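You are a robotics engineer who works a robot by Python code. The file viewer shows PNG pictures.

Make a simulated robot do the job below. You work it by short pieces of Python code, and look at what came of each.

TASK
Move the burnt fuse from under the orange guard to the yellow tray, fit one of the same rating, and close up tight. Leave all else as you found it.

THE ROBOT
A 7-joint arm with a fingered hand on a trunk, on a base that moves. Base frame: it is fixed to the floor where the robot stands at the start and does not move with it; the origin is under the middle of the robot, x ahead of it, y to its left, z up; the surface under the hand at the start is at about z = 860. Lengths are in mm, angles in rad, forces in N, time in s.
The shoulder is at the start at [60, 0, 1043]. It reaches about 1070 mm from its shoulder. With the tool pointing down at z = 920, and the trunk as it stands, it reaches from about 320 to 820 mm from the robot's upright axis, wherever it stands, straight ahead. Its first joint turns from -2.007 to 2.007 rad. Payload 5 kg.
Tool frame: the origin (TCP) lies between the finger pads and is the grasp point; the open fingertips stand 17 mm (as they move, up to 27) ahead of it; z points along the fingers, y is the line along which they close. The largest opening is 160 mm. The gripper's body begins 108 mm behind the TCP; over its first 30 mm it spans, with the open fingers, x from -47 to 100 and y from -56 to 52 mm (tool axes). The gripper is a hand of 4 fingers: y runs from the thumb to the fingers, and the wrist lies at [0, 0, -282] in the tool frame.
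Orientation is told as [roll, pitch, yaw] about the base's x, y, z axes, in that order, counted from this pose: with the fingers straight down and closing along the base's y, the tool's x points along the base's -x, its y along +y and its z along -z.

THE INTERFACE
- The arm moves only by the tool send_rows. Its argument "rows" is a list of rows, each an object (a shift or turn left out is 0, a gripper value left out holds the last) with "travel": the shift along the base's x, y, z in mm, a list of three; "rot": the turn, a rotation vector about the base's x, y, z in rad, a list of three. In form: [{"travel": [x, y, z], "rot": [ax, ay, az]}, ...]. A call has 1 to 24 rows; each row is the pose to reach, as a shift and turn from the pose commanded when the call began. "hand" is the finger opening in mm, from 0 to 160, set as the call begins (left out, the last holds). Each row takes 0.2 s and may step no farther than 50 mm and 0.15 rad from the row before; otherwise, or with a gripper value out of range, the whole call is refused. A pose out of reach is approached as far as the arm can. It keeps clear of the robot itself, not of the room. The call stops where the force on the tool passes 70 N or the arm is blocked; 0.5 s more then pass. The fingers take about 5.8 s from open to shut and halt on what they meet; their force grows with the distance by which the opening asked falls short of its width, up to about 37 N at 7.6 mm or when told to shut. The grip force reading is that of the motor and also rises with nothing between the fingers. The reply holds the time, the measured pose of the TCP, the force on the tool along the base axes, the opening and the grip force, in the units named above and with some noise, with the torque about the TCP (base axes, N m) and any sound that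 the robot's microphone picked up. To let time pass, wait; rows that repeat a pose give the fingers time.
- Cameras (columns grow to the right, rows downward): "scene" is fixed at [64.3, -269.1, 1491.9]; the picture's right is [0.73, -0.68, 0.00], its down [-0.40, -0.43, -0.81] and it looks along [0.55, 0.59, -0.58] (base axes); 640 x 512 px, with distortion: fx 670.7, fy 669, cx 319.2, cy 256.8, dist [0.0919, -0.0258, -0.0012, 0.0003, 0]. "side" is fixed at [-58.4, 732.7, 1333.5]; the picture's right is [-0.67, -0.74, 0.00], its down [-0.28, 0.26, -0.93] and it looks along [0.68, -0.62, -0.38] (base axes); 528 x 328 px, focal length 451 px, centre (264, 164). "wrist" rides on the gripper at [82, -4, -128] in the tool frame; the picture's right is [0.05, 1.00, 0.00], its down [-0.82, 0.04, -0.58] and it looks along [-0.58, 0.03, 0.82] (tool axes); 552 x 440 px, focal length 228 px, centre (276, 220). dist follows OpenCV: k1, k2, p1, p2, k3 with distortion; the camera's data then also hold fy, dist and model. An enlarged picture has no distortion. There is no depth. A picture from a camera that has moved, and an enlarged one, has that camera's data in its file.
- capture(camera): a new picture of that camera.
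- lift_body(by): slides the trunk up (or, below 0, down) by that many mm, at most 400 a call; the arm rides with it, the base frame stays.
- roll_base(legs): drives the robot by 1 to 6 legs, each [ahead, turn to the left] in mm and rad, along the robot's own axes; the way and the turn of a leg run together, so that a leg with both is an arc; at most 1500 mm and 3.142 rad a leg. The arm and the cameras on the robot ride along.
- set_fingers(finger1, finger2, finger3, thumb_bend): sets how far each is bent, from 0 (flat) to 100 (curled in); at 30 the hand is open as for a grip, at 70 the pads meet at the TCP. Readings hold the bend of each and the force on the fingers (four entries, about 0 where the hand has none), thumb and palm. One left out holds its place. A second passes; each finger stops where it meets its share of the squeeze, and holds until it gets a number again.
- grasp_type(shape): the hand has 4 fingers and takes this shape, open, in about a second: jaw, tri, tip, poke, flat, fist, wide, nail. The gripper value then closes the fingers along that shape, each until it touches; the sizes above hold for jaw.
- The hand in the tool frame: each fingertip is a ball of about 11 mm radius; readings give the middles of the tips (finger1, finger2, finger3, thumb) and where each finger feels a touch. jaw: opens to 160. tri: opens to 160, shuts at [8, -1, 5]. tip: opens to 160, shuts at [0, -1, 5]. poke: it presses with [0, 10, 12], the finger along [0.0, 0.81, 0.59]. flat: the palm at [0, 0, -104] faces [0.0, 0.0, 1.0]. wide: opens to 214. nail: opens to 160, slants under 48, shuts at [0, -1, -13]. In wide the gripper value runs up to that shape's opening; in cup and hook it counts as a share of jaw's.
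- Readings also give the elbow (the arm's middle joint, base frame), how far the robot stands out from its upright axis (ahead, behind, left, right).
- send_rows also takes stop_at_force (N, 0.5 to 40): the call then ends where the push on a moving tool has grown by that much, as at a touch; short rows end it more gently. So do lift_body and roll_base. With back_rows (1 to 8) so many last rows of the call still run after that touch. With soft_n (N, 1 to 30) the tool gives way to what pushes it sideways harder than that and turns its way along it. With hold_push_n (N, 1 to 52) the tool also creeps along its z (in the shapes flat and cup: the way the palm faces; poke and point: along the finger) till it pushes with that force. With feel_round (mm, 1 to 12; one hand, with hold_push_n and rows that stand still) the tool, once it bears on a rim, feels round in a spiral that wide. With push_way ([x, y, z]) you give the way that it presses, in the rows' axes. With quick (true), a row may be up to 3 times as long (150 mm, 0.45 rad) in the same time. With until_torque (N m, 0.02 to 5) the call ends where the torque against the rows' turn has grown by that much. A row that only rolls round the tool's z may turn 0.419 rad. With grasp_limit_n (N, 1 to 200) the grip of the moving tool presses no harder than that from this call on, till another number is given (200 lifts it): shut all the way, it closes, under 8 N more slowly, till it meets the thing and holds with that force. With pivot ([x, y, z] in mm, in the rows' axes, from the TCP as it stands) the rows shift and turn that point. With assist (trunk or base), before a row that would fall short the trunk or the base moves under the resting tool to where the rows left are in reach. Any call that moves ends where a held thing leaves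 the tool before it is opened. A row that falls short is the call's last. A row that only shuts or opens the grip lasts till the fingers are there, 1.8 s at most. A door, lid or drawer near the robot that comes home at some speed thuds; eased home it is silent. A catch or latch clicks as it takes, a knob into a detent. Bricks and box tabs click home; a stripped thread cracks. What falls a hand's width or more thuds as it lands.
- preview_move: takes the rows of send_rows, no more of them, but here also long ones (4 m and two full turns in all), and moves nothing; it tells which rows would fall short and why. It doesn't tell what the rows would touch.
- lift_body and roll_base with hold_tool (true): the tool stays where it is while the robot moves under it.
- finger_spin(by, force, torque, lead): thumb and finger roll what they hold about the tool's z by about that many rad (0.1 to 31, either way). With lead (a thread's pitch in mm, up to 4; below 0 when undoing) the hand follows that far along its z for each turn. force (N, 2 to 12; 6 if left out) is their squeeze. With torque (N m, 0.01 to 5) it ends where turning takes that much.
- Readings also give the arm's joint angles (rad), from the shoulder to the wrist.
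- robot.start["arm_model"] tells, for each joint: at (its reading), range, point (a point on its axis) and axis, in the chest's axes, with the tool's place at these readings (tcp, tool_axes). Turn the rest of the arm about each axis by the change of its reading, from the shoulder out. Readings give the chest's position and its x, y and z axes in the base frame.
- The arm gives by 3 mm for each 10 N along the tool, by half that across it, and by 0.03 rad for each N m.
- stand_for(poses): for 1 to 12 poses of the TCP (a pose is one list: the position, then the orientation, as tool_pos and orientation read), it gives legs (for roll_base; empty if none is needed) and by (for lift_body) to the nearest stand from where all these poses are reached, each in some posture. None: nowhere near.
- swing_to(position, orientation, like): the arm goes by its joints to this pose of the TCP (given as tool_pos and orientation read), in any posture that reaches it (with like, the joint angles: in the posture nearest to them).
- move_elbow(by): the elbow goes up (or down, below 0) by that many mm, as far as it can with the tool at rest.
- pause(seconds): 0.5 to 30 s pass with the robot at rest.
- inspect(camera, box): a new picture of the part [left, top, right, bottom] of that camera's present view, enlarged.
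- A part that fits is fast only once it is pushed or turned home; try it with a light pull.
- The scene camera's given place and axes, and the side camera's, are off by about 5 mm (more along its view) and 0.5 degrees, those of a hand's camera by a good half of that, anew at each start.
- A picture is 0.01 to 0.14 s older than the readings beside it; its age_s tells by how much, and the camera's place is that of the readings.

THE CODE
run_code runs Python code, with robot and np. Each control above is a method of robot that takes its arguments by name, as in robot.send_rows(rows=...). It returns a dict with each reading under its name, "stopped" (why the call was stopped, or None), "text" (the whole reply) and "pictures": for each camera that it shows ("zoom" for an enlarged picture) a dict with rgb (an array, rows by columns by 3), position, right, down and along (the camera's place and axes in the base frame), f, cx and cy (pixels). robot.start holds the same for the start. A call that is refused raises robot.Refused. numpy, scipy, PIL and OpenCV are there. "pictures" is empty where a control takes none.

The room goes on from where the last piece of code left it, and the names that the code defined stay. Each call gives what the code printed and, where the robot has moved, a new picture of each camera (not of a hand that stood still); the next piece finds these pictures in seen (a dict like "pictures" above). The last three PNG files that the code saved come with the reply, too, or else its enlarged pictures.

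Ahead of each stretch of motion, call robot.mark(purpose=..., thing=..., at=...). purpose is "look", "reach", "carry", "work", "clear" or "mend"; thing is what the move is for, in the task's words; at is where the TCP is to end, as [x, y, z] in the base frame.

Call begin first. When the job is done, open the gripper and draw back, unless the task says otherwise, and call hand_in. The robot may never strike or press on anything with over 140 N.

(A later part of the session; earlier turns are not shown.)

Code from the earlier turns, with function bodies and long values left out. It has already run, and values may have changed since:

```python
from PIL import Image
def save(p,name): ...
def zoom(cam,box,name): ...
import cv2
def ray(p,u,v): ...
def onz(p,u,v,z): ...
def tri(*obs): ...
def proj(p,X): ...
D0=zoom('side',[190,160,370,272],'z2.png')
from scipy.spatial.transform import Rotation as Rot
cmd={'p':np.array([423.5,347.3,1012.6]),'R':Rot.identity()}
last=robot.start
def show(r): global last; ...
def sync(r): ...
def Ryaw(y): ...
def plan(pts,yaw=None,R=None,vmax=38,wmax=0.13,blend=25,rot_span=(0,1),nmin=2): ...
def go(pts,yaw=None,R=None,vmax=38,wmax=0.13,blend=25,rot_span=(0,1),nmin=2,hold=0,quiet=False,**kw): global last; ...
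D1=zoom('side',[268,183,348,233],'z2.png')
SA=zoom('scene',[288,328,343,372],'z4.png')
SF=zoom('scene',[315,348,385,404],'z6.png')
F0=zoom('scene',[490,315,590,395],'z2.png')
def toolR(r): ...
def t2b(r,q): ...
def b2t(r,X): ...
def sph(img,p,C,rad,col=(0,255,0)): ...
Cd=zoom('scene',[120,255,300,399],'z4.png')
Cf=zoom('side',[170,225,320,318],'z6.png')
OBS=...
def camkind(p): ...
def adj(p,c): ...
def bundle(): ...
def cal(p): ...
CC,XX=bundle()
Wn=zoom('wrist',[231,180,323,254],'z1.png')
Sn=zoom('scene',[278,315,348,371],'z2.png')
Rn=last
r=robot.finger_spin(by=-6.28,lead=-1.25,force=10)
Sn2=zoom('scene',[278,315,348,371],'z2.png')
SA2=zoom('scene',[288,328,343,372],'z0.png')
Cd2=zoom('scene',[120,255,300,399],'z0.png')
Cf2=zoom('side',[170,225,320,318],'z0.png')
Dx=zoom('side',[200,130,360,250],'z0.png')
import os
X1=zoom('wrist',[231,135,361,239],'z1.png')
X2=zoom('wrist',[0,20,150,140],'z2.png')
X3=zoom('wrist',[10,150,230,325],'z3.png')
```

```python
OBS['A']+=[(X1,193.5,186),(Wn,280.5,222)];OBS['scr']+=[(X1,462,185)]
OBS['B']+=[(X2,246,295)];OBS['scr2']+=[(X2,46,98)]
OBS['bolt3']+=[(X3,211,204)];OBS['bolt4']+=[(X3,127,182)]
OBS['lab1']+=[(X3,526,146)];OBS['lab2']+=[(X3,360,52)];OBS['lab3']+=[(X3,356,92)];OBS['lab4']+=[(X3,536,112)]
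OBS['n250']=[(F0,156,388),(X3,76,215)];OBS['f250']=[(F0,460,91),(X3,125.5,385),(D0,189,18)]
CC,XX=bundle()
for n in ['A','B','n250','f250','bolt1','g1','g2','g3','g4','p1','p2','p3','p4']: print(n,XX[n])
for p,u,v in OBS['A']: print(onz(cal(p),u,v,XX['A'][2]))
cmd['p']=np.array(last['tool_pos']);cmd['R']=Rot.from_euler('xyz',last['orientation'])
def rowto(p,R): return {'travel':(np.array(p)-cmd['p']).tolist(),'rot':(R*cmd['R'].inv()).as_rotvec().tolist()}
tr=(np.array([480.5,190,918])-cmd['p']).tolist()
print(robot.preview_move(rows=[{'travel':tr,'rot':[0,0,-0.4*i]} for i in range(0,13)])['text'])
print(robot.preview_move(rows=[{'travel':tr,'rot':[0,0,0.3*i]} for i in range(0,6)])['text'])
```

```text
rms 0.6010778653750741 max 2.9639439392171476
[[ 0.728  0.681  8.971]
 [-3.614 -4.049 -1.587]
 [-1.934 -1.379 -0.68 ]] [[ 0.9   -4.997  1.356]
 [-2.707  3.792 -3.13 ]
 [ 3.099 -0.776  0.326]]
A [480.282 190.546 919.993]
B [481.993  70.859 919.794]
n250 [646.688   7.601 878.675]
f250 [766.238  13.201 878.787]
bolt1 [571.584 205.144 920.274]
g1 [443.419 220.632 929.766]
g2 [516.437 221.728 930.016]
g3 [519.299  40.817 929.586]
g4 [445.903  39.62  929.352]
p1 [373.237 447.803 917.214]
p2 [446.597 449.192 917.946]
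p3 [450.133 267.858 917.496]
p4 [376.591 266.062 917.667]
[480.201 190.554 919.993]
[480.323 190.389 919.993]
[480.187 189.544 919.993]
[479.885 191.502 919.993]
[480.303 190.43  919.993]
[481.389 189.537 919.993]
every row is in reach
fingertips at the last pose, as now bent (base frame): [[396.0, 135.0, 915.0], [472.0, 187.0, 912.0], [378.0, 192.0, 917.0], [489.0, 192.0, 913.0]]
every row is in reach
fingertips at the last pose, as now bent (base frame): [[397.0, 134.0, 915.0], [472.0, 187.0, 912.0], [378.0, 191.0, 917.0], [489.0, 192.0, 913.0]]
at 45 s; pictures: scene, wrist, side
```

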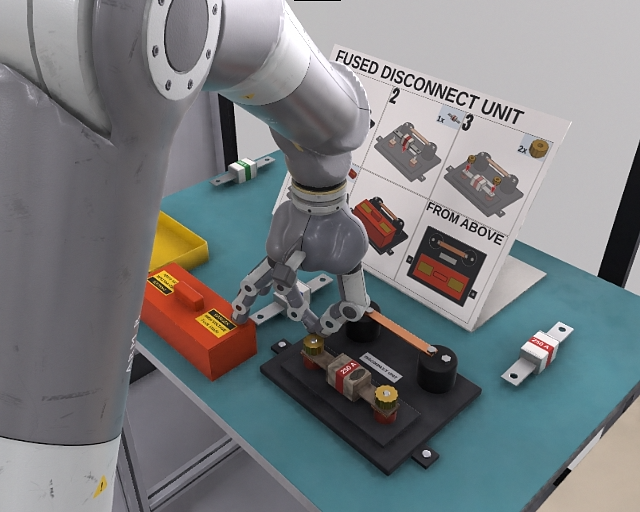

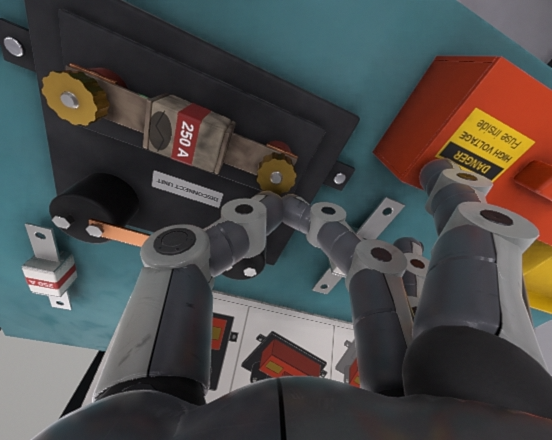

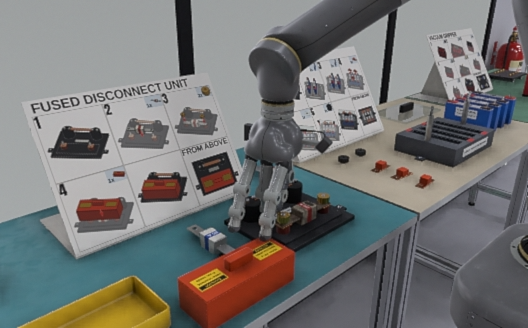

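```python
def onplane_tool(r,p,u,v,x):
    o,d=ray(cal(p),u,v);o=b2t(r,o);d=toolR(r).T@d;return o+d*(x-o[0])/d[0]
print('thumb knuckle',onplane_tool(Rn,Sn,193,303,-14),'finger knuckle',onplane_tool(Rn,Sn,583,67,-12))
print('body',tri((cal(SF),100,150),(cal(D1),220,197)),tri((cal(SF),255,46),(cal(D1),152,164)),tri((cal(SF),355,340),(cal(D1),324,146)))
A=np.array([480.3,190.2]);B=np.array([482.0,70.6])
robot.mark(purpose='mend',thing='first nut of the burnt fuse',at=[480.3,190.2,918])
r=robot.set_fingers(finger1=0,finger3=0,finger2=61,thumb_bend=62); show(r)
```

```text
thumb knuckle [-14.    -37.018 -21.128] finger knuckle [-12.     36.434 -15.696]
body (array([466.9, 154.1, 913.1]), [0.0, 0.0]) (array([495.3, 154.1, 913.1]), [0.0, 0.0]) (array([466.9, 107.4, 913.8]), [0.1, 0.1])
stopped: None
t: 46.1
tool_pos: [496.3, 199.2, 929.7]
orientation: [0.015, -0.012, 0.358]
contact_force: [0.5, -0.4, 0.1]
mean force: [0.13, 0.0, 0.12]
ft_torque: [0.0, -0.02, 0.0]
width: 143.9
grip_force: 0.1
shape: fingers
bend: [1.0, 61.0, 2.0, 62.0]
finger forces: [0.0, 0.0, 0.0, 0.0, 0.0, 0.0]
fingertips: [[29.2, 124.7, -17.4], [-0.1, 28.1, 7.2], [-29.7, 122.8, -14.4], [-0.2, -29.2, 3.5]]
joint angles: [-0.045, 0.269, 0.428, 1.946, -0.419, 1.098, -1.695]
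elbow: [198.4, 23.9, 1408.2]
trunk travel left (down, up): [-652.0, 338.0]
robot x, y, heading: [0.2, 1.3, 0.001]
stands out: [553.0, 302.0, 345.0, 345.0]
chest position: [0.8, -0.1, 1043.0]
chest axes: [[1.0, 0.0, -0.0001], [0.0, 1.0, -0.0001], [0.0001, 0.0001, 1.0]]
at 46 s; pictures: scene, wrist, side
```

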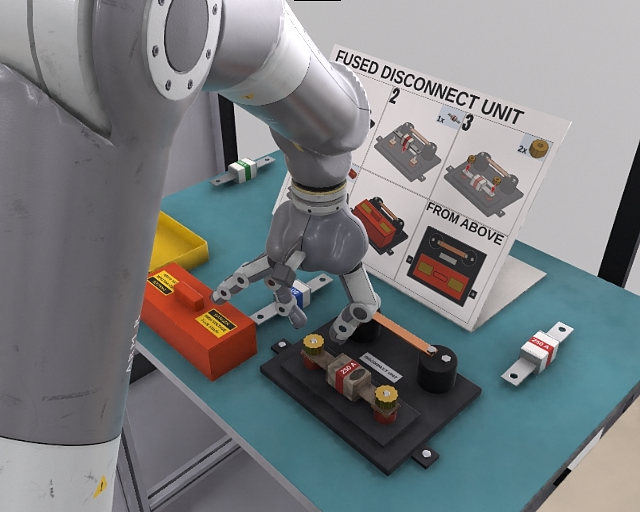

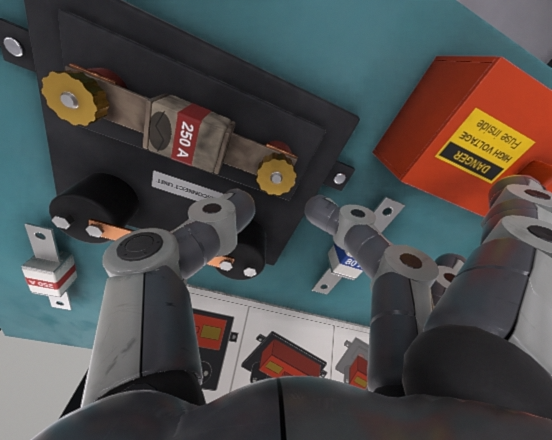

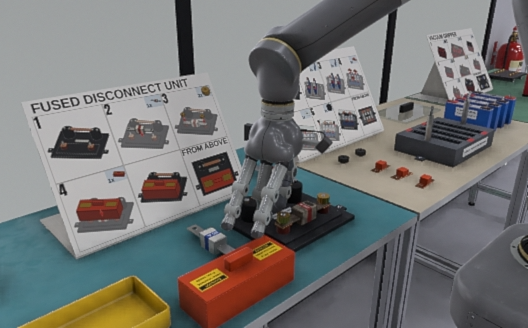

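```python
def brief(r,tag=''):
    global last; last=r
    print(tag,'| t',r['t'],'stop',r['stopped'],'pos',r['tool_pos'],'ori',r['orientation'],'F',r['contact_force'],'T',r['ft_torque'],'ff',r['finger forces'],'bend',r['bend'],'tips',r['fingertips'][1],r['fingertips'][3],'touch',r.get('touch'),'heard',r.get('heard'))
def ease(n,a=0.25):
    t=np.arange(1,n+1)/n
    return np.where(t<a,t*t/(2*a),np.where(t>1-a,(1-a)-(1-t)**2/(2*a),t-a/2))/(1-a)
YS,YE=-2.50,-0.62
p0=cmd['p'].copy()
ys=[0.26,0.125,-0.2,-0.6,-1.0,-1.4,-1.8,-2.15,-2.38,YS,YS]
fs=[0.05,0.2,0.45,0.7,0.9,1,1,1,1,1,1]
zs=[935,939,940,940,940,938,933,927,922,919,918]
rows=[rowto([*(p0[:2]+(A-p0[:2])*f),z],Ryaw(y)) for y,f,z in zip(ys,fs,zs)]
try:
    r=robot.send_rows(rows=rows); cmd['p']=np.array([*A,918.]);cmd['R']=Ryaw(YS); brief(r,'wind')
    if not r['stopped']:
        r=robot.set_fingers(finger2=72,thumb_bend=72); show(r)
except robot.Refused as e: print('refused',e)
```

```text
refused row 3 steps farther than a row can; nothing moved
at 46 s; pictures: scene, wrist, side
```

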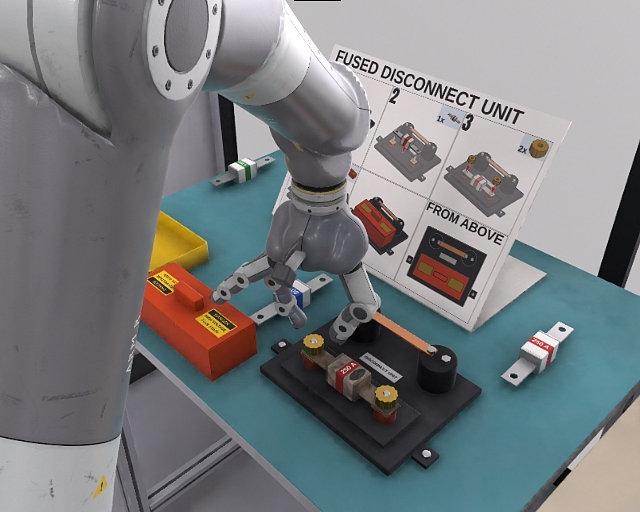

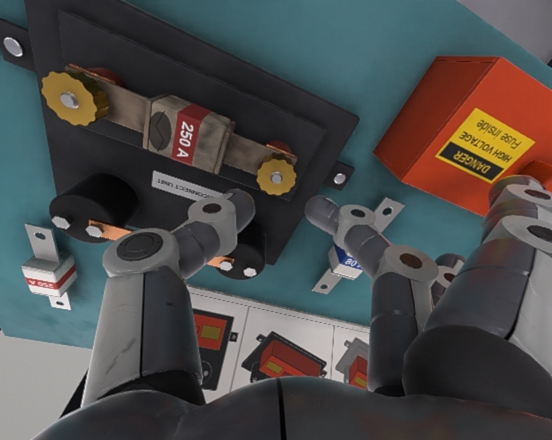

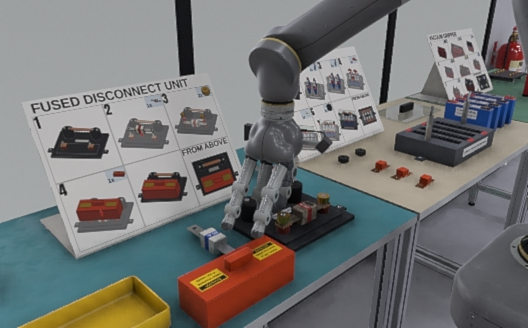

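```python
ys=[0.26,0.12,-0.02,-0.16,-0.45,-0.83,-1.22,-1.6,-1.9,-2.1,-2.24,-2.37,-2.46,YS]
fs=[0.1,0.4,0.8,1]+[1]*10
zs=[935,939,940,940]+[940]*6+[935,928,921,918]
rows=[rowto([*(p0[:2]+(A-p0[:2])*f),z],Ryaw(y)) for y,f,z in zip(ys,fs,zs)]
try:
    r=robot.send_rows(rows=rows); cmd['p']=np.array([*A,918.]);cmd['R']=Ryaw(YS); brief(r,'wind')
    e=np.array(r['tool_pos'])-cmd['p']
    if not r['stopped'] and np.abs(e).max()<1.6:
        r=robot.set_fingers(finger2=72,thumb_bend=72); show(r)
except robot.Refused as e: print('refused',e)
Wn3=zoom('wrist',[231,180,323,254],'z1.png')
Sn3=zoom('scene',[278,315,348,371],'z2.png')
```

```text
wind | t 49.4 stop None pos [481.7, 189.6, 916.7] ori [0.002, -0.003, -2.5] F [0.5, -0.3, -0.2] T [0.06, 0.03, -0.03] ff [0.0, 0.0, 0.1, 0.1, 0.0, 0.1] bend [1.0, 61.0, 0.0, 62.0] tips [-0.1, 28.1, 7.2] [-0.2, -29.2, 3.5] touch None heard None
stopped: None
t: 50.7
tool_pos: [479.0, 196.0, 918.1]
orientation: [0.005, 0.005, -2.49]
contact_force: [-2.9, 13.1, 1.7]
mean force: [-1.49, 7.8, 1.52]
ft_torque: [0.03, -0.15, 0.24]
width: 133.6
grip_force: 16.8
shape: fingers
bend: [1.0, 61.0, 0.0, 69.0]
finger forces: [0.0, 11.3, 0.1, 0.0, 21.4, 0.0]
fingertips: [[29.2, 124.7, -17.4], [0.3, 26.9, 9.8], [-30.4, 126.4, -15.4], [-0.6, -17.0, 6.1]]
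touch: [-, [-5.6, 26.1, 21.4], -, [0.0, -8.3, 5.3]]
joint angles: [-0.361, 0.232, 0.082, 2.002, -0.309, 1.058, 1.093]
elbow: [178.1, 50.1, 1408.1]
trunk travel left (down, up): [-652.0, 338.0]
robot x, y, heading: [0.2, 1.3, 0.001]
stands out: [598.0, 302.0, 345.0, 345.0]
chest position: [0.0, 1.6, 1044.0]
chest axes: [[1.0, 0.0004, 0.0003], [-0.0004, 1.0, -0.0011], [-0.0003, 0.0011, 1.0]]
at 51 s; pictures: scene, wrist, side, z1.png, z2.png
```

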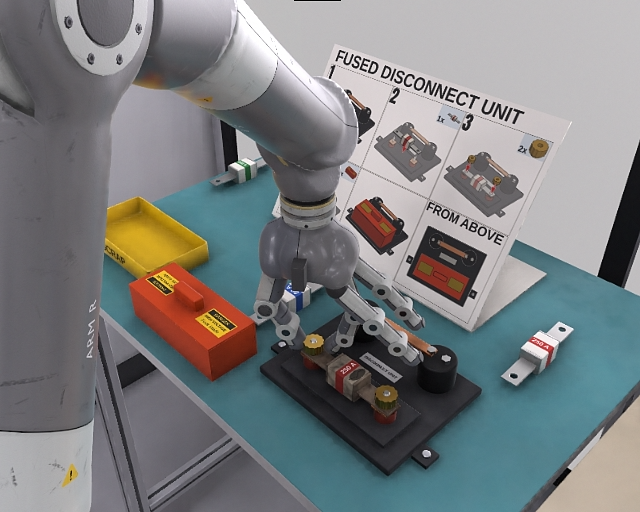

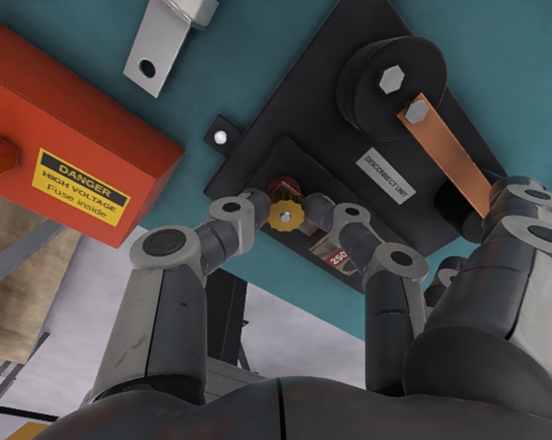

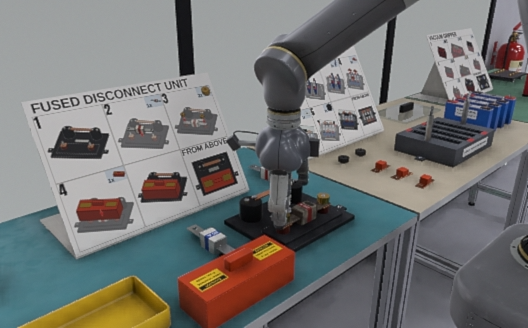

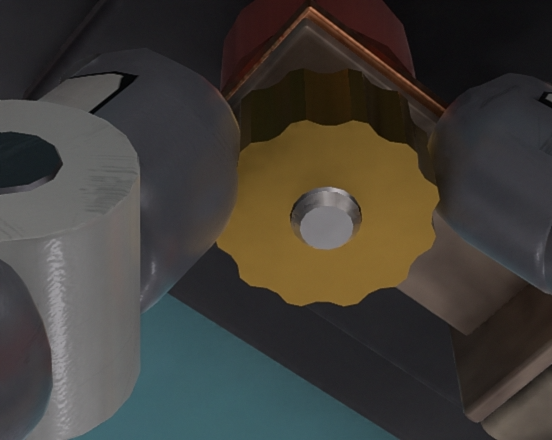

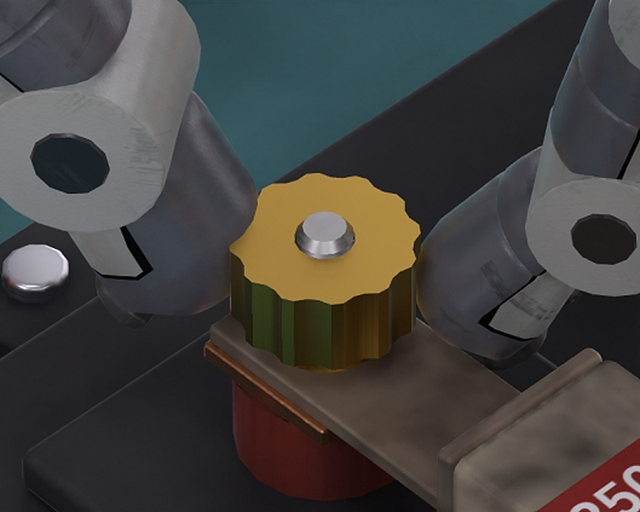

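```python
robot.mark(purpose='mend',thing='first nut of the burnt fuse',at=[480.3,190.2,920])
r=robot.set_fingers(finger2=61,thumb_bend=62); brief(r,'open')
cmd['p']=np.array(r['tool_pos'])
r=robot.send_rows(rows=[rowto([*A,920.0],Ryaw(YS))],grasp_limit_n=12); cmd['p']=np.array([*A,920.0]); brief(r,'up')
r=robot.set_fingers(finger2=68,thumb_bend=69); show(r)
Wn3=zoom('wrist',[231,180,323,254],'z1.png')
Sn3=zoom('scene',[278,315,348,371],'z2.png')
```

```text
open | t 51.9 stop None pos [483.0, 190.4, 917.0] ori [0.002, -0.001, -2.5] F [-0.3, 0.2, -0.3] T [-0.01, 0.01, 0.0] ff [0.1, 0.0, 0.1, 0.0, 0.1, 0.0] bend [1.0, 61.0, 0.0, 62.0] tips [0.3, 29.7, 6.1] [0.2, -30.0, 3.8] touch None heard None
up | t 52.5 stop None pos [478.8, 189.2, 920.5] ori [0.002, -0.001, -2.5] F [0.2, 0.5, 0.0] T [0.02, -0.01, 0.0] ff [0.0, 0.1, 0.0, 0.0, 0.1, 0.1] bend [2.0, 61.0, 0.0, 62.0] tips [0.3, 29.7, 6.1] [-0.3, -29.1, 4.5] touch None heard None
stopped: None
t: 53.7
tool_pos: [477.4, 189.9, 919.9]
orientation: [0.0, -0.001, -2.5]
contact_force: [-3.3, 5.5, 1.4]
mean force: [-1.33, 1.88, 0.6]
ft_torque: [0.01, -0.02, -0.02]
width: 133.9
grip_force: 6.1
shape: fingers
bend: [2.0, 63.0, 0.0, 68.0]
finger forces: [0.0, 3.2, 0.0, 0.1, 8.7, 0.0]
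fingertips: [[30.5, 124.5, -15.1], [0.2, 24.3, 8.6], [-30.3, 127.0, -17.1], [0.1, -20.0, 6.6]]
touch: [-, [0.1, 14.9, 8.4], -, [0.1, -10.0, 6.3]]
joint angles: [-0.358, 0.225, 0.079, 2.007, -0.311, 1.066, 1.089]
elbow: [174.4, 44.8, 1412.9]
trunk travel left (down, up): [-652.0, 338.0]
robot x, y, heading: [0.2, 1.3, 0.001]
stands out: [593.0, 302.0, 345.0, 345.0]
chest position: [-1.0, -0.2, 1043.9]
chest axes: [[1.0, 0.0003, 0.0003], [-0.0003, 1.0, -0.0004], [-0.0003, 0.0004, 1.0]]
at 54 s; pictures: scene, wrist, side, z1.png, z2.png
```

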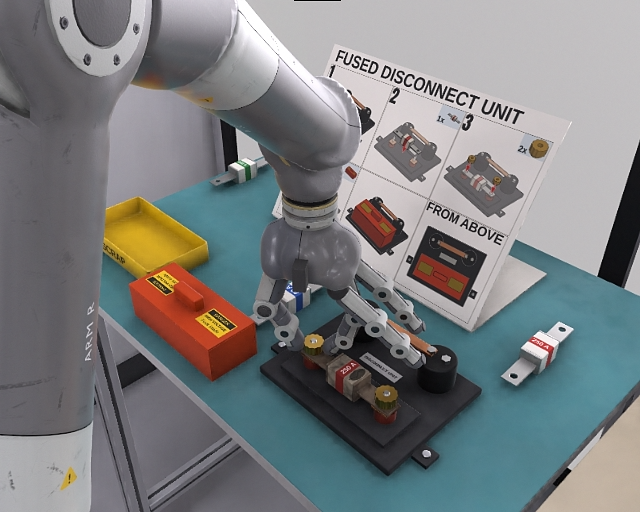

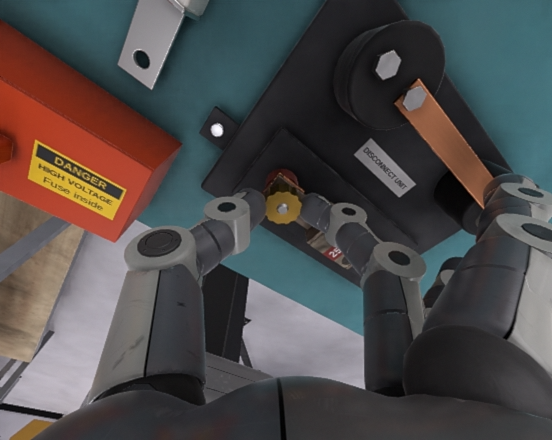

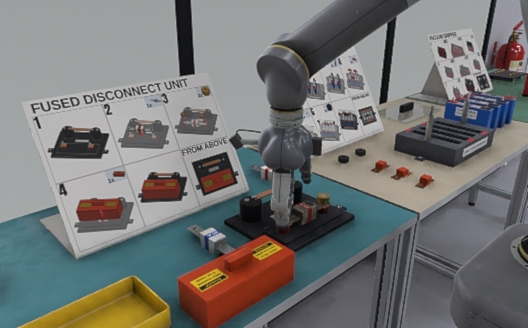

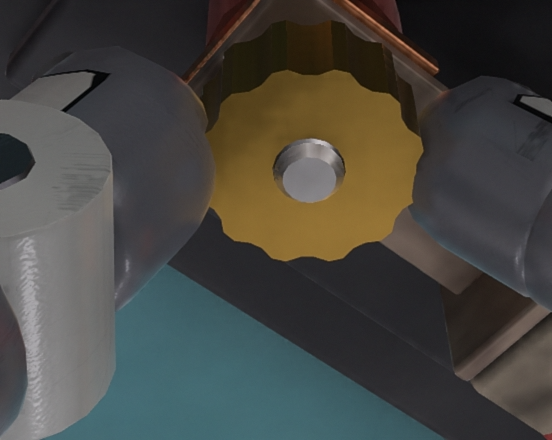

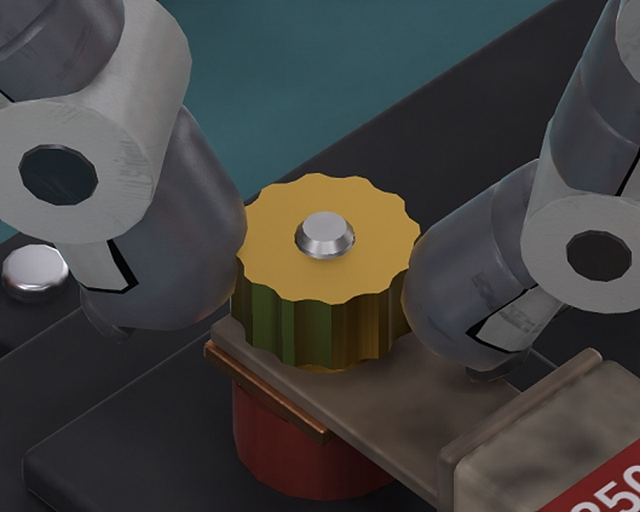

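```python
robot.mark(purpose='work',thing='first nut of the burnt fuse',at=[480.3,190.2,920])
r=robot.send_rows(rows=[{'travel':[1.0,0.6,0.2]}],grasp_limit_n=200); cmd['p']=np.array([*A,920.3]); brief(r,'centre')
r=robot.set_fingers(finger2=66.5,thumb_bend=67.5); brief(r,'grip')
def roll(dy,wmax=0.36,**kw):
    n=2
    while np.diff(np.r_[0,ease(n)]).max()*abs(dy)>wmax: n+=1
    r=robot.send_rows(rows=[{'rot':[0,0,float(dy*f)]} for f in ease(n)],**kw)
    cmd['R']=Ryaw(dy)*cmd['R'] if not r['stopped'] else Ryaw(r['orientation'][2])
    return r
if min(r['finger forces'][1],r['finger forces'][4])>2:
    r=roll(YE-YS,wmax=0.25,until_torque=0.35); show(r)
Wn4=zoom('wrist',[231,180,323,254],'z1.png')
Sn4=zoom('scene',[278,315,348,371],'z2.png')
```

```text
centre | t 54.4 stop None pos [473.8, 195.8, 920.9] ori [0.003, -0.004, -2.5] F [-11.4, 12.2, 2.9] T [-0.08, -0.03, -0.05] ff [0.0, 10.4, 0.0, 0.1, 23.5, 0.0] bend [1.0, 60.0, 0.0, 68.0] tips [0.0, 29.1, 9.3] [-0.5, -13.7, 2.5] touch [None, [0.2, 22.2, 12.4], None, [0.3, -4.6, 5.4]] heard None
grip | t 55.7 stop None pos [477.9, 191.2, 920.0] ori [0.003, -0.002, -2.5] F [-2.6, 2.4, 0.2] T [0.02, -0.03, -0.04] ff [0.1, 10.6, 0.0, 0.0, 14.2, 0.0] bend [1.0, 65.0, 0.0, 67.0] tips [0.0, 21.8, 6.1] [-0.1, -21.2, 4.9] touch [None, [0.6, 13.8, 5.6], None, [-0.6, -11.0, 4.9]] heard None
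stopped: None
t: 58.2
tool_pos: [478.0, 187.0, 920.5]
orientation: [-0.003, 0.004, -0.624]
contact_force: [-3.2, -8.0, -0.1]
ft_torque: [0.01, -0.03, -0.02]
width: 133.7
grip_force: 17.2
shape: fingers
bend: [1.0, 63.0, 0.0, 68.0]
finger forces: [0.0, 12.4, 0.1, 0.0, 20.9, 0.1]
fingertips: [[30.2, 125.6, -16.8], [-1.1, 24.2, 6.1], [-30.6, 126.3, -16.3], [0.4, -18.2, 5.5]]
touch: [-, [-0.2, 16.9, 6.2], -, [0.3, -9.3, 5.5]]
joint angles: [-0.136, 0.234, 0.318, 2.009, -0.379, 1.072, -0.733]
elbow: [183.5, 27.9, 1410.3]
joints allow a turn about the tool's z of: [3.84, -2.793]
trunk travel left (down, up): [-652.0, 338.0]
robot x, y, heading: [0.3, 1.3, 0.001]
stands out: [593.0, 302.0, 345.0, 345.0]
chest position: [1.3, -0.6, 1043.3]
chest axes: [[1.0, -0.0002, 0.0001], [0.0002, 1.0, 0.0005], [-0.0001, -0.0005, 1.0]]
at 58 s; pictures: scene, wrist, side, z1.png, z2.png
```

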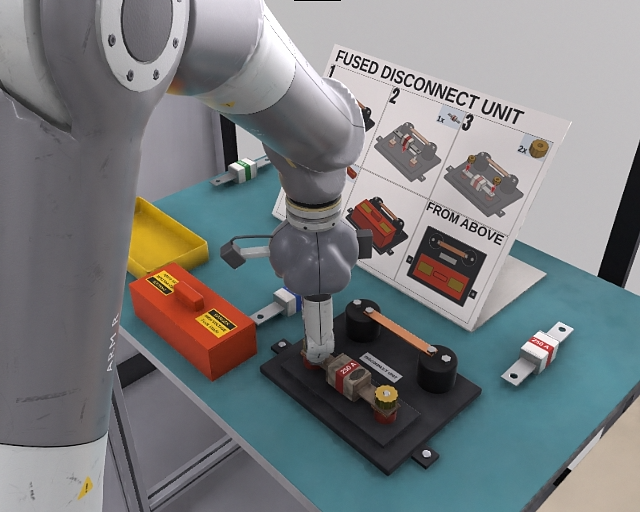

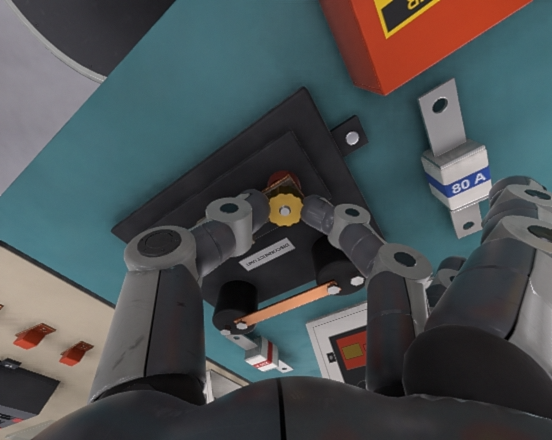

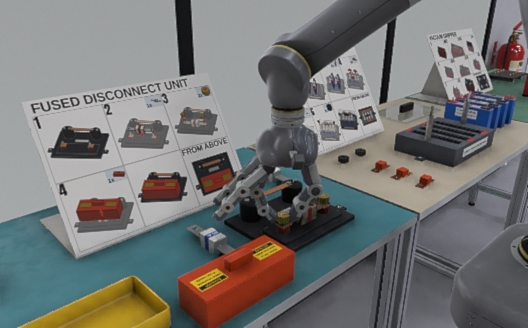

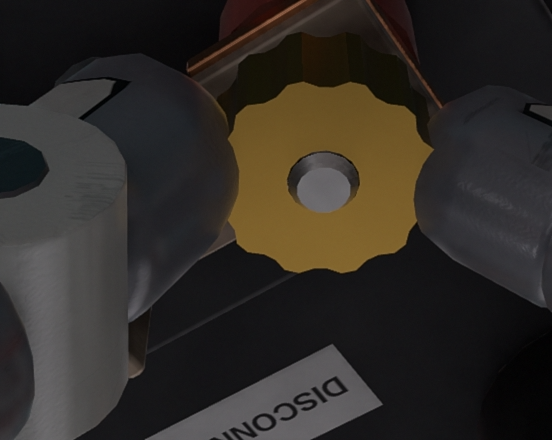

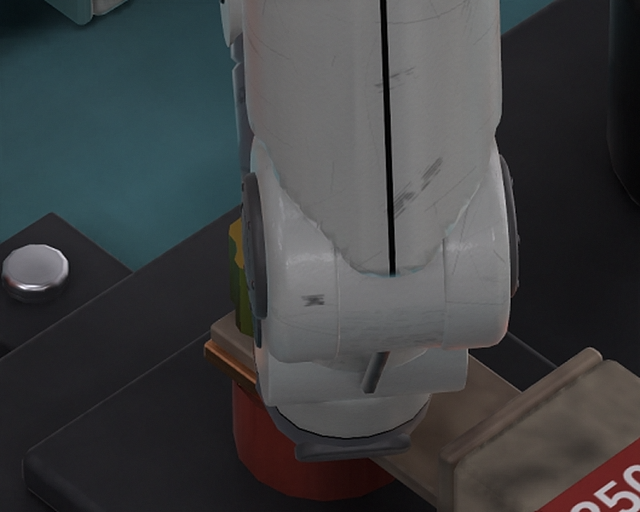

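```python
r=robot.set_fingers(finger2=61.5,thumb_bend=62.5); brief(r,'open')
r=roll(YS-YE); brief(r,'back')
Sn5=zoom('scene',[278,315,348,371],'z0.png')
im=np.hstack([p['rgb'][150:400,210:440] for p in (Sn,Sn2,Sn3,Sn5)]).astype(np.uint8)
im=cv2.resize(im,None,fx=2,fy=2,interpolation=cv2.INTER_CUBIC)
Image.fromarray(im).save('z1.png'); os.remove('z0.png')
def nuttop(p,box):
    a=np.asarray(p['rgb']).astype(int); m=(a[...,0]>130)&(a[...,0]-a[...,2]>70)&(a[...,1]>100)&(a[...,0]-a[...,1]<60)
    mm=np.zeros_like(m); mm[box[1]:box[3],box[0]:box[2]]=True; m=(m&mm).astype(np.uint8)
    m=cv2.morphologyEx(m,cv2.MORPH_OPEN,np.ones((3,3),np.uint8))
    cs,_=cv2.findContours(m,cv2.RETR_EXTERNAL,cv2.CHAIN_APPROX_NONE); c=max(cs,key=cv2.contourArea); M=cv2.moments(c)
    return round(M['m10']/M['m00'],2),round(M['m01']/M['m00'],2),M['m00']
for p in (Sn,Sn3,Sn5): print(nuttop(p,[200,120,450,330]))
print(proj(cal(Sn),[480.3,190.5,917.8]),proj(cal(Sn),[480.3,190.5,918.8]))
```

```text
open | t 59.3 stop None pos [477.6, 190.3, 919.7] ori [-0.002, 0.002, -0.623] F [0.8, -0.2, 0.3] T [0.0, 0.0, -0.01] ff [0.0, 0.0, 0.0, 0.0, 0.0, 0.0] bend [1.0, 61.0, 0.0, 62.0] tips [0.3, 28.5, 6.7] [0.1, -29.9, 5.0] touch None heard None
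back | t 61.1 stop None pos [477.9, 190.2, 920.0] ori [-0.002, -0.002, -2.507] F [-0.1, -0.3, -0.2] T [0.04, 0.0, 0.01] ff [0.0, 0.0, 0.0, 0.0, 0.0, 0.1] bend [1.0, 61.0, 0.0, 62.0] tips [0.3, 28.5, 6.7] [0.3, -28.2, 4.6] touch None heard None
(331.21, 237.04, 16342.5)
(326.4, 238.43, 17567.0)
(324.37, 236.35, 18213.0)
[325.17 237.65] [325.104 232.18 ]
at 61 s; pictures: scene, wrist, side, z1.png
```

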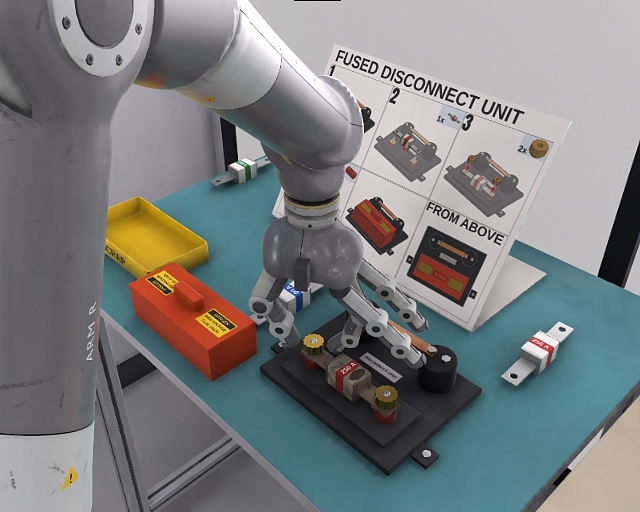

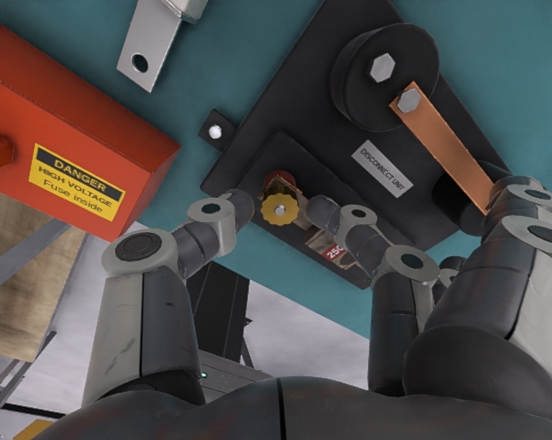

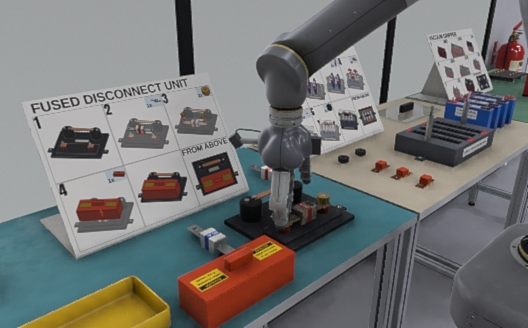

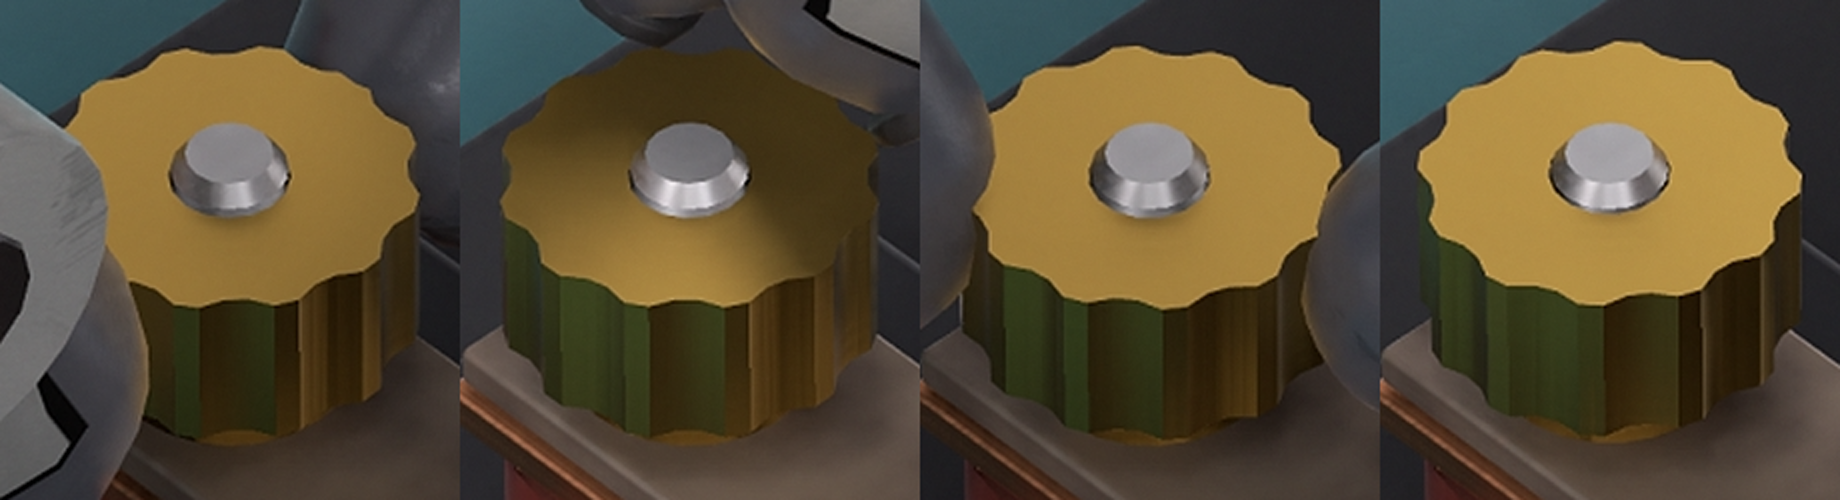

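```python
Y0,Y1=-4.2,1.45
st={'yaw':YS}
def rollrows(dy,head,tail,wmax=0.38):
    """head/tail: shifts of the two slow rows at each end; fast pure rolls between"""
    s=np.sign(dy);a=abs(dy);mid=a-2*(0.05+0.14)
    n=1
    def prof(n):
        w=np.ones(n)
        if n>=3: w[0]=w[-1]=0.7
        return w/w.sum()
    while (prof(n)*mid).max()>wmax: n+=1
    steps=[0.05,0.14]+list(prof(n)*mid)+[0.14,0.05]
    tr=list(head)+[head[1]]*n+list(tail)
    return [{'travel':[float(x) for x in t],'rot':[0,0,float(s*c)]} for t,c in zip(tr,np.cumsum(steps))]
def wind(y,target,lift=11,**kw):
    d=np.array(target,float)-cmd['p']
    rows=rollrows(y-st['yaw'],[[0,0,lift*0.5],[d[0],d[1],lift]],[[d[0],d[1],(lift+d[2])*0.5],d])
    r=robot.send_rows(rows=rows,**kw); cmd['p']=np.array(target,float);st['yaw']=y;cmd['R']=Ryaw(y);brief(r,'wind');return r
def stroke(y,dz0,dz1,wmax=0.34,**kw):
    rows=rollrows(y-st['yaw'],[[0,0,dz0/2],[0,0,dz0]],[[0,0,(dz0+dz1)/2],[0,0,dz1]],wmax)
    r=robot.send_rows(rows=rows,**kw)
    if not r['stopped']:
        cmd['p']=cmd['p']+[0,0,dz1];st['yaw']=y
    else:
        cmd['p']=cmd['p']+[0,0,dz0]
        ym=r['orientation'][2]; guess=-1.4-r['joint angles'][6]; st['yaw']=ym+2*np.pi*round((guess-ym)/(2*np.pi))
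    cmd['R']=Ryaw(st['yaw']);brief(r,'stroke');return r
cmd['p']=np.array([478.8,190.2,920.0])
A=np.array([479.8,190.3])
robot.mark(purpose='work',thing='first nut of the burnt fuse',at=[479.8,190.3,923])
r=wind(Y0,[*A,920.6])
if not r['stopped']:
    r=robot.set_fingers(finger2=67,thumb_bend=65.7); brief(r,'grip')
    Wa=zoom('wrist',[231,180,323,254],'z1.png')
    if min(r['finger forces'][1],r['finger forces'][4])>2 and np.linalg.norm(r['contact_force'])<8:
        r=stroke(Y1,0.6,2.4,until_torque=0.35); print(r['joint angles'])
        Wb=zoom('wrist',[231,180,323,254],'z2.png')
Sb=zoom('scene',[278,315,348,371],'z3.png')
```

```text
wind | t 63.3 stop None pos [480.4, 190.8, 920.7] ori [0.0, -0.003, 2.083] F [0.3, -0.2, 0.2] T [-0.01, 0.0, 0.03] ff [0.1, 0.1, 0.0, 0.1, 0.0, 0.1] bend [1.0, 61.0, 0.0, 62.0] tips [0.3, 28.5, 6.7] [0.3, -28.2, 4.6] touch None heard None
grip | t 64.5 stop None pos [479.0, 190.0, 921.9] ori [0.004, -0.002, 2.084] F [-2.8, -2.0, 1.8] T [-0.06, 0.05, -0.02] ff [0.0, 12.1, 0.1, 0.1, 8.7, 0.0] bend [1.0, 65.0, 0.0, 65.0] tips [0.5, 18.7, 8.8] [0.0, -23.8, 4.6] touch [None, [0.8, 12.0, 7.4], None, [-0.7, -14.5, 4.5]] heard None
stroke | t 69.2 stop None pos [479.2, 190.0, 923.3] ori [0.007, -0.002, 1.454] F [-3.6, -0.5, -0.8] T [-0.03, 0.05, -0.03] ff [0.0, 10.4, 0.0, 0.1, 6.5, 0.0] bend [1.0, 65.0, 0.0, 65.0] tips [0.5, 18.7, 8.8] [-0.1, -25.3, 5.3] touch [None, [1.6, 11.4, 8.0], None, [-1.0, -13.4, 6.1]] heard None
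[0.119, 0.267, 0.613, 1.997, -0.48, 1.098, -2.733]
at 69 s; pictures: scene, wrist, side, z1.png, z2.png, z3.png
```

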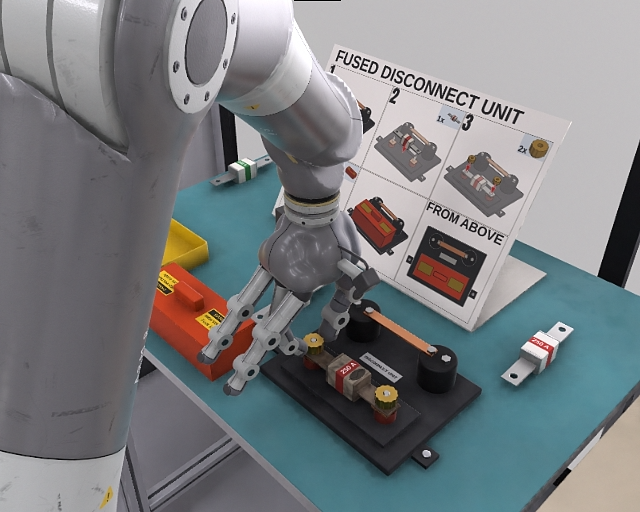

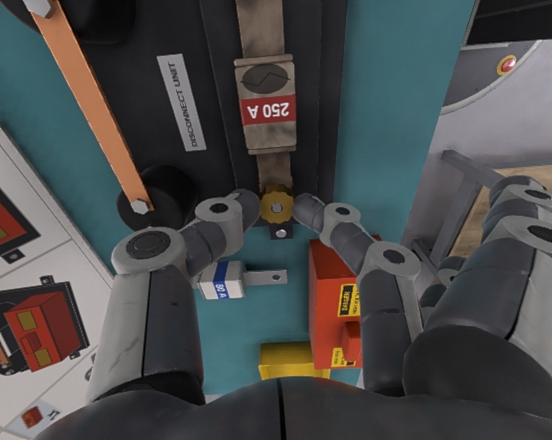

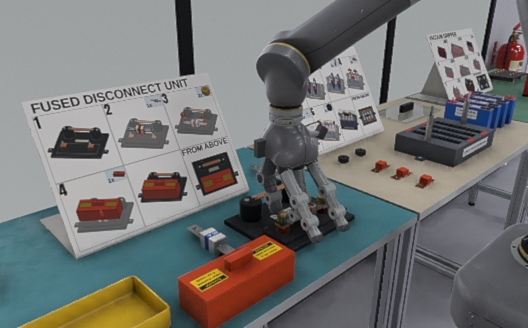

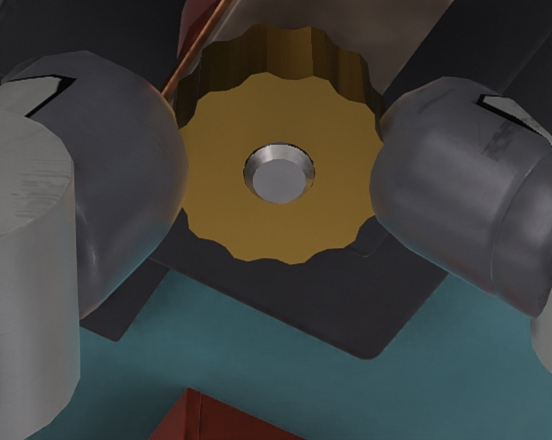

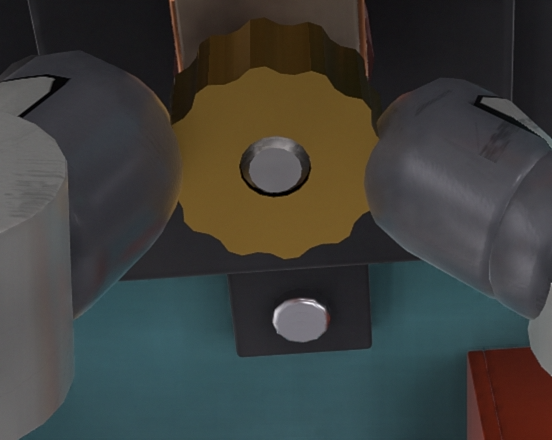

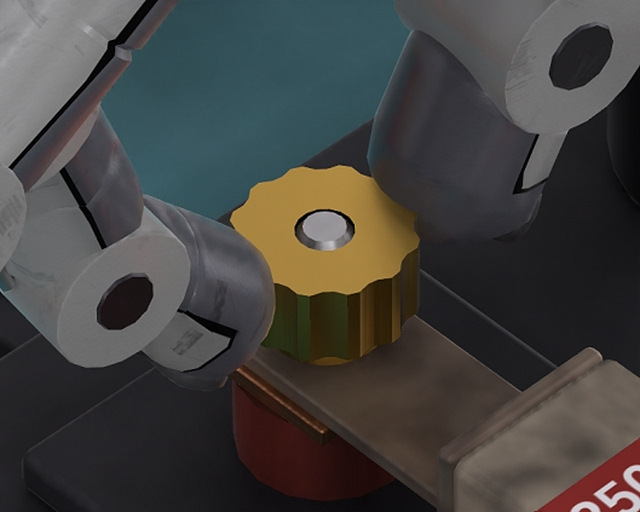

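```python
def nutz(p,xy):
    # height of the nut's top face from its bore's outline in a scene enlargement
    a=np.asarray(p['rgb']).astype(int); m=((a[...,0]>120)&(a[...,0]-a[...,2]>70)&(a[...,1]>90)&(a[...,0]-a[...,1]<60)).astype(np.uint8)
    m=cv2.morphologyEx(m,cv2.MORPH_OPEN,np.ones((3,3),np.uint8))
    cs,h=cv2.findContours(m,cv2.RETR_CCOMP,cv2.CHAIN_APPROX_NONE)
    holes=[c for c,hh in zip(cs,h[0]) if hh[3]>=0 and cv2.contourArea(c)>800] if h is not None else []
    if not holes: return None
    (u,v),_,_=cv2.fitEllipse(max(holes,key=cv2.contourArea))
    zs=np.arange(860,960,0.02); 
    v0=proj(cal(p),[*xy,917.8])[1];v1=proj(cal(p),[*xy,927.8])[1]
    return round(917.8+10*(v-v0)/(v1-v0),2),round(u,1),round(v,1)
AX=XX['A'][:2];BX=XX['B'][:2]
print(nutz(Sn,AX),nutz(Sn5,AX),nutz(Sb,AX))
def grip_ok(r): return min(r['finger forces'][1],r['finger forces'][4])>2 and np.linalg.norm(r['contact_force'])<9
hA=[nutz(Sb,AX)[0]]
for k in range(2):
    robot.mark(purpose='work',thing='first nut of the burnt fuse',at=[*A,hA[-1]+4.5])
    r=robot.set_fingers(finger2=61.5,thumb_bend=62.5)
    r=wind(Y0,[*A,hA[-1]+1.3],lift=10)
    if r['stopped']: break
    r=robot.set_fingers(finger2=66.4,thumb_bend=66.2); brief(r,'grip')
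    if not grip_ok(r): break
    r=stroke(Y1,0.7,3.2,until_torque=0.35)
    Sb=zoom('scene',[278,315,348,371],f'z{k+1}.png'); h=nutz(Sb,AX); print('NUT',h)
    if r['stopped'] or h is None: break
    hA.append(h[0])
    if abs(hA[-1]-hA[-2]-1.12)>0.4: break
print(hA)
```

```text
(np.float64(918.02), 324.5, 236.3) (np.float64(918.37), 324.2, 234.4) (np.float64(919.26), 324.2, 229.5)
wind | t 74.3 stop None pos [480.8, 190.4, 920.5] ori [0.003, 0.0, 2.08] F [-1.0, -1.1, -0.4] T [0.03, 0.01, -0.05] ff [0.1, 0.0, 0.0, 0.0, 0.1, 0.0] bend [1.0, 61.0, 0.0, 61.0] tips [-0.2, 28.8, 7.2] [0.1, -28.5, 3.8] touch None heard None
grip | t 75.5 stop None pos [480.9, 191.0, 921.8] ori [0.003, 0.0, 2.083] F [1.4, 1.2, 1.6] T [-0.02, 0.03, 0.0] ff [0.1, 12.3, 0.0, 0.1, 14.0, 0.0] bend [1.0, 64.0, 0.0, 66.0] tips [0.4, 21.4, 8.2] [-0.1, -23.0, 5.5] touch [None, [0.1, 14.1, 7.9], None, [0.0, -12.1, 5.5]] heard None
stroke | t 80.2 stop None pos [480.7, 189.5, 923.6] ori [0.001, -0.005, 1.446] F [0.9, -0.9, -2.5] T [0.01, -0.01, -0.04] ff [0.0, 8.2, 0.0, 0.1, 8.9, 0.0] bend [1.0, 64.0, 0.0, 65.0] tips [0.0, 20.8, 6.5] [-0.3, -21.9, 3.8] touch [None, [0.5, 13.4, 7.0], None, [0.0, -12.3, 4.8]] heard None
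NUT (np.float64(920.34), 324.1, 223.6)
wind | t 85.3 stop None pos [480.5, 190.7, 921.7] ori [0.007, -0.001, 2.081] F [-0.5, 0.4, 0.5] T [0.01, 0.02, 0.03] ff [0.0, 0.0, 0.1, 0.0, 0.0, 0.1] bend [1.0, 61.0, 0.0, 62.0] tips [0.1, 29.0, 7.4] [-0.1, -29.1, 4.0] touch None heard None
grip | t 86.5 stop None pos [480.2, 191.0, 921.8] ori [0.005, 0.0, 2.084] F [0.7, 0.4, 0.0] T [-0.01, -0.01, -0.01] ff [0.0, 10.8, 0.1, 0.1, 11.8, 0.0] bend [1.0, 64.0, 0.0, 66.0] tips [-0.3, 21.3, 8.0] [0.4, -21.0, 5.4] touch [None, [1.6, 14.5, 6.7], None, [-0.8, -12.3, 4.1]] heard None
stroke | t 91.2 stop None pos [480.1, 190.8, 924.5] ori [-0.003, 0.0, 1.449] F [-0.6, -1.4, -0.8] T [0.01, -0.02, -0.01] ff [0.0, 4.5, 0.0, 0.1, 3.8, 0.0] bend [1.0, 64.0, 0.0, 66.0] tips [-0.6, 20.6, 7.7] [0.2, -22.5, 5.2] touch [None, [1.5, 13.0, 7.7], None, [-1.0, -12.3, 5.6]] heard None
NUT (np.float64(921.43), 324.0, 217.6)
[np.float64(919.26), np.float64(920.34), np.float64(921.43)]
at 91 s; pictures: scene, wrist, side, z1.png, z2.png
```

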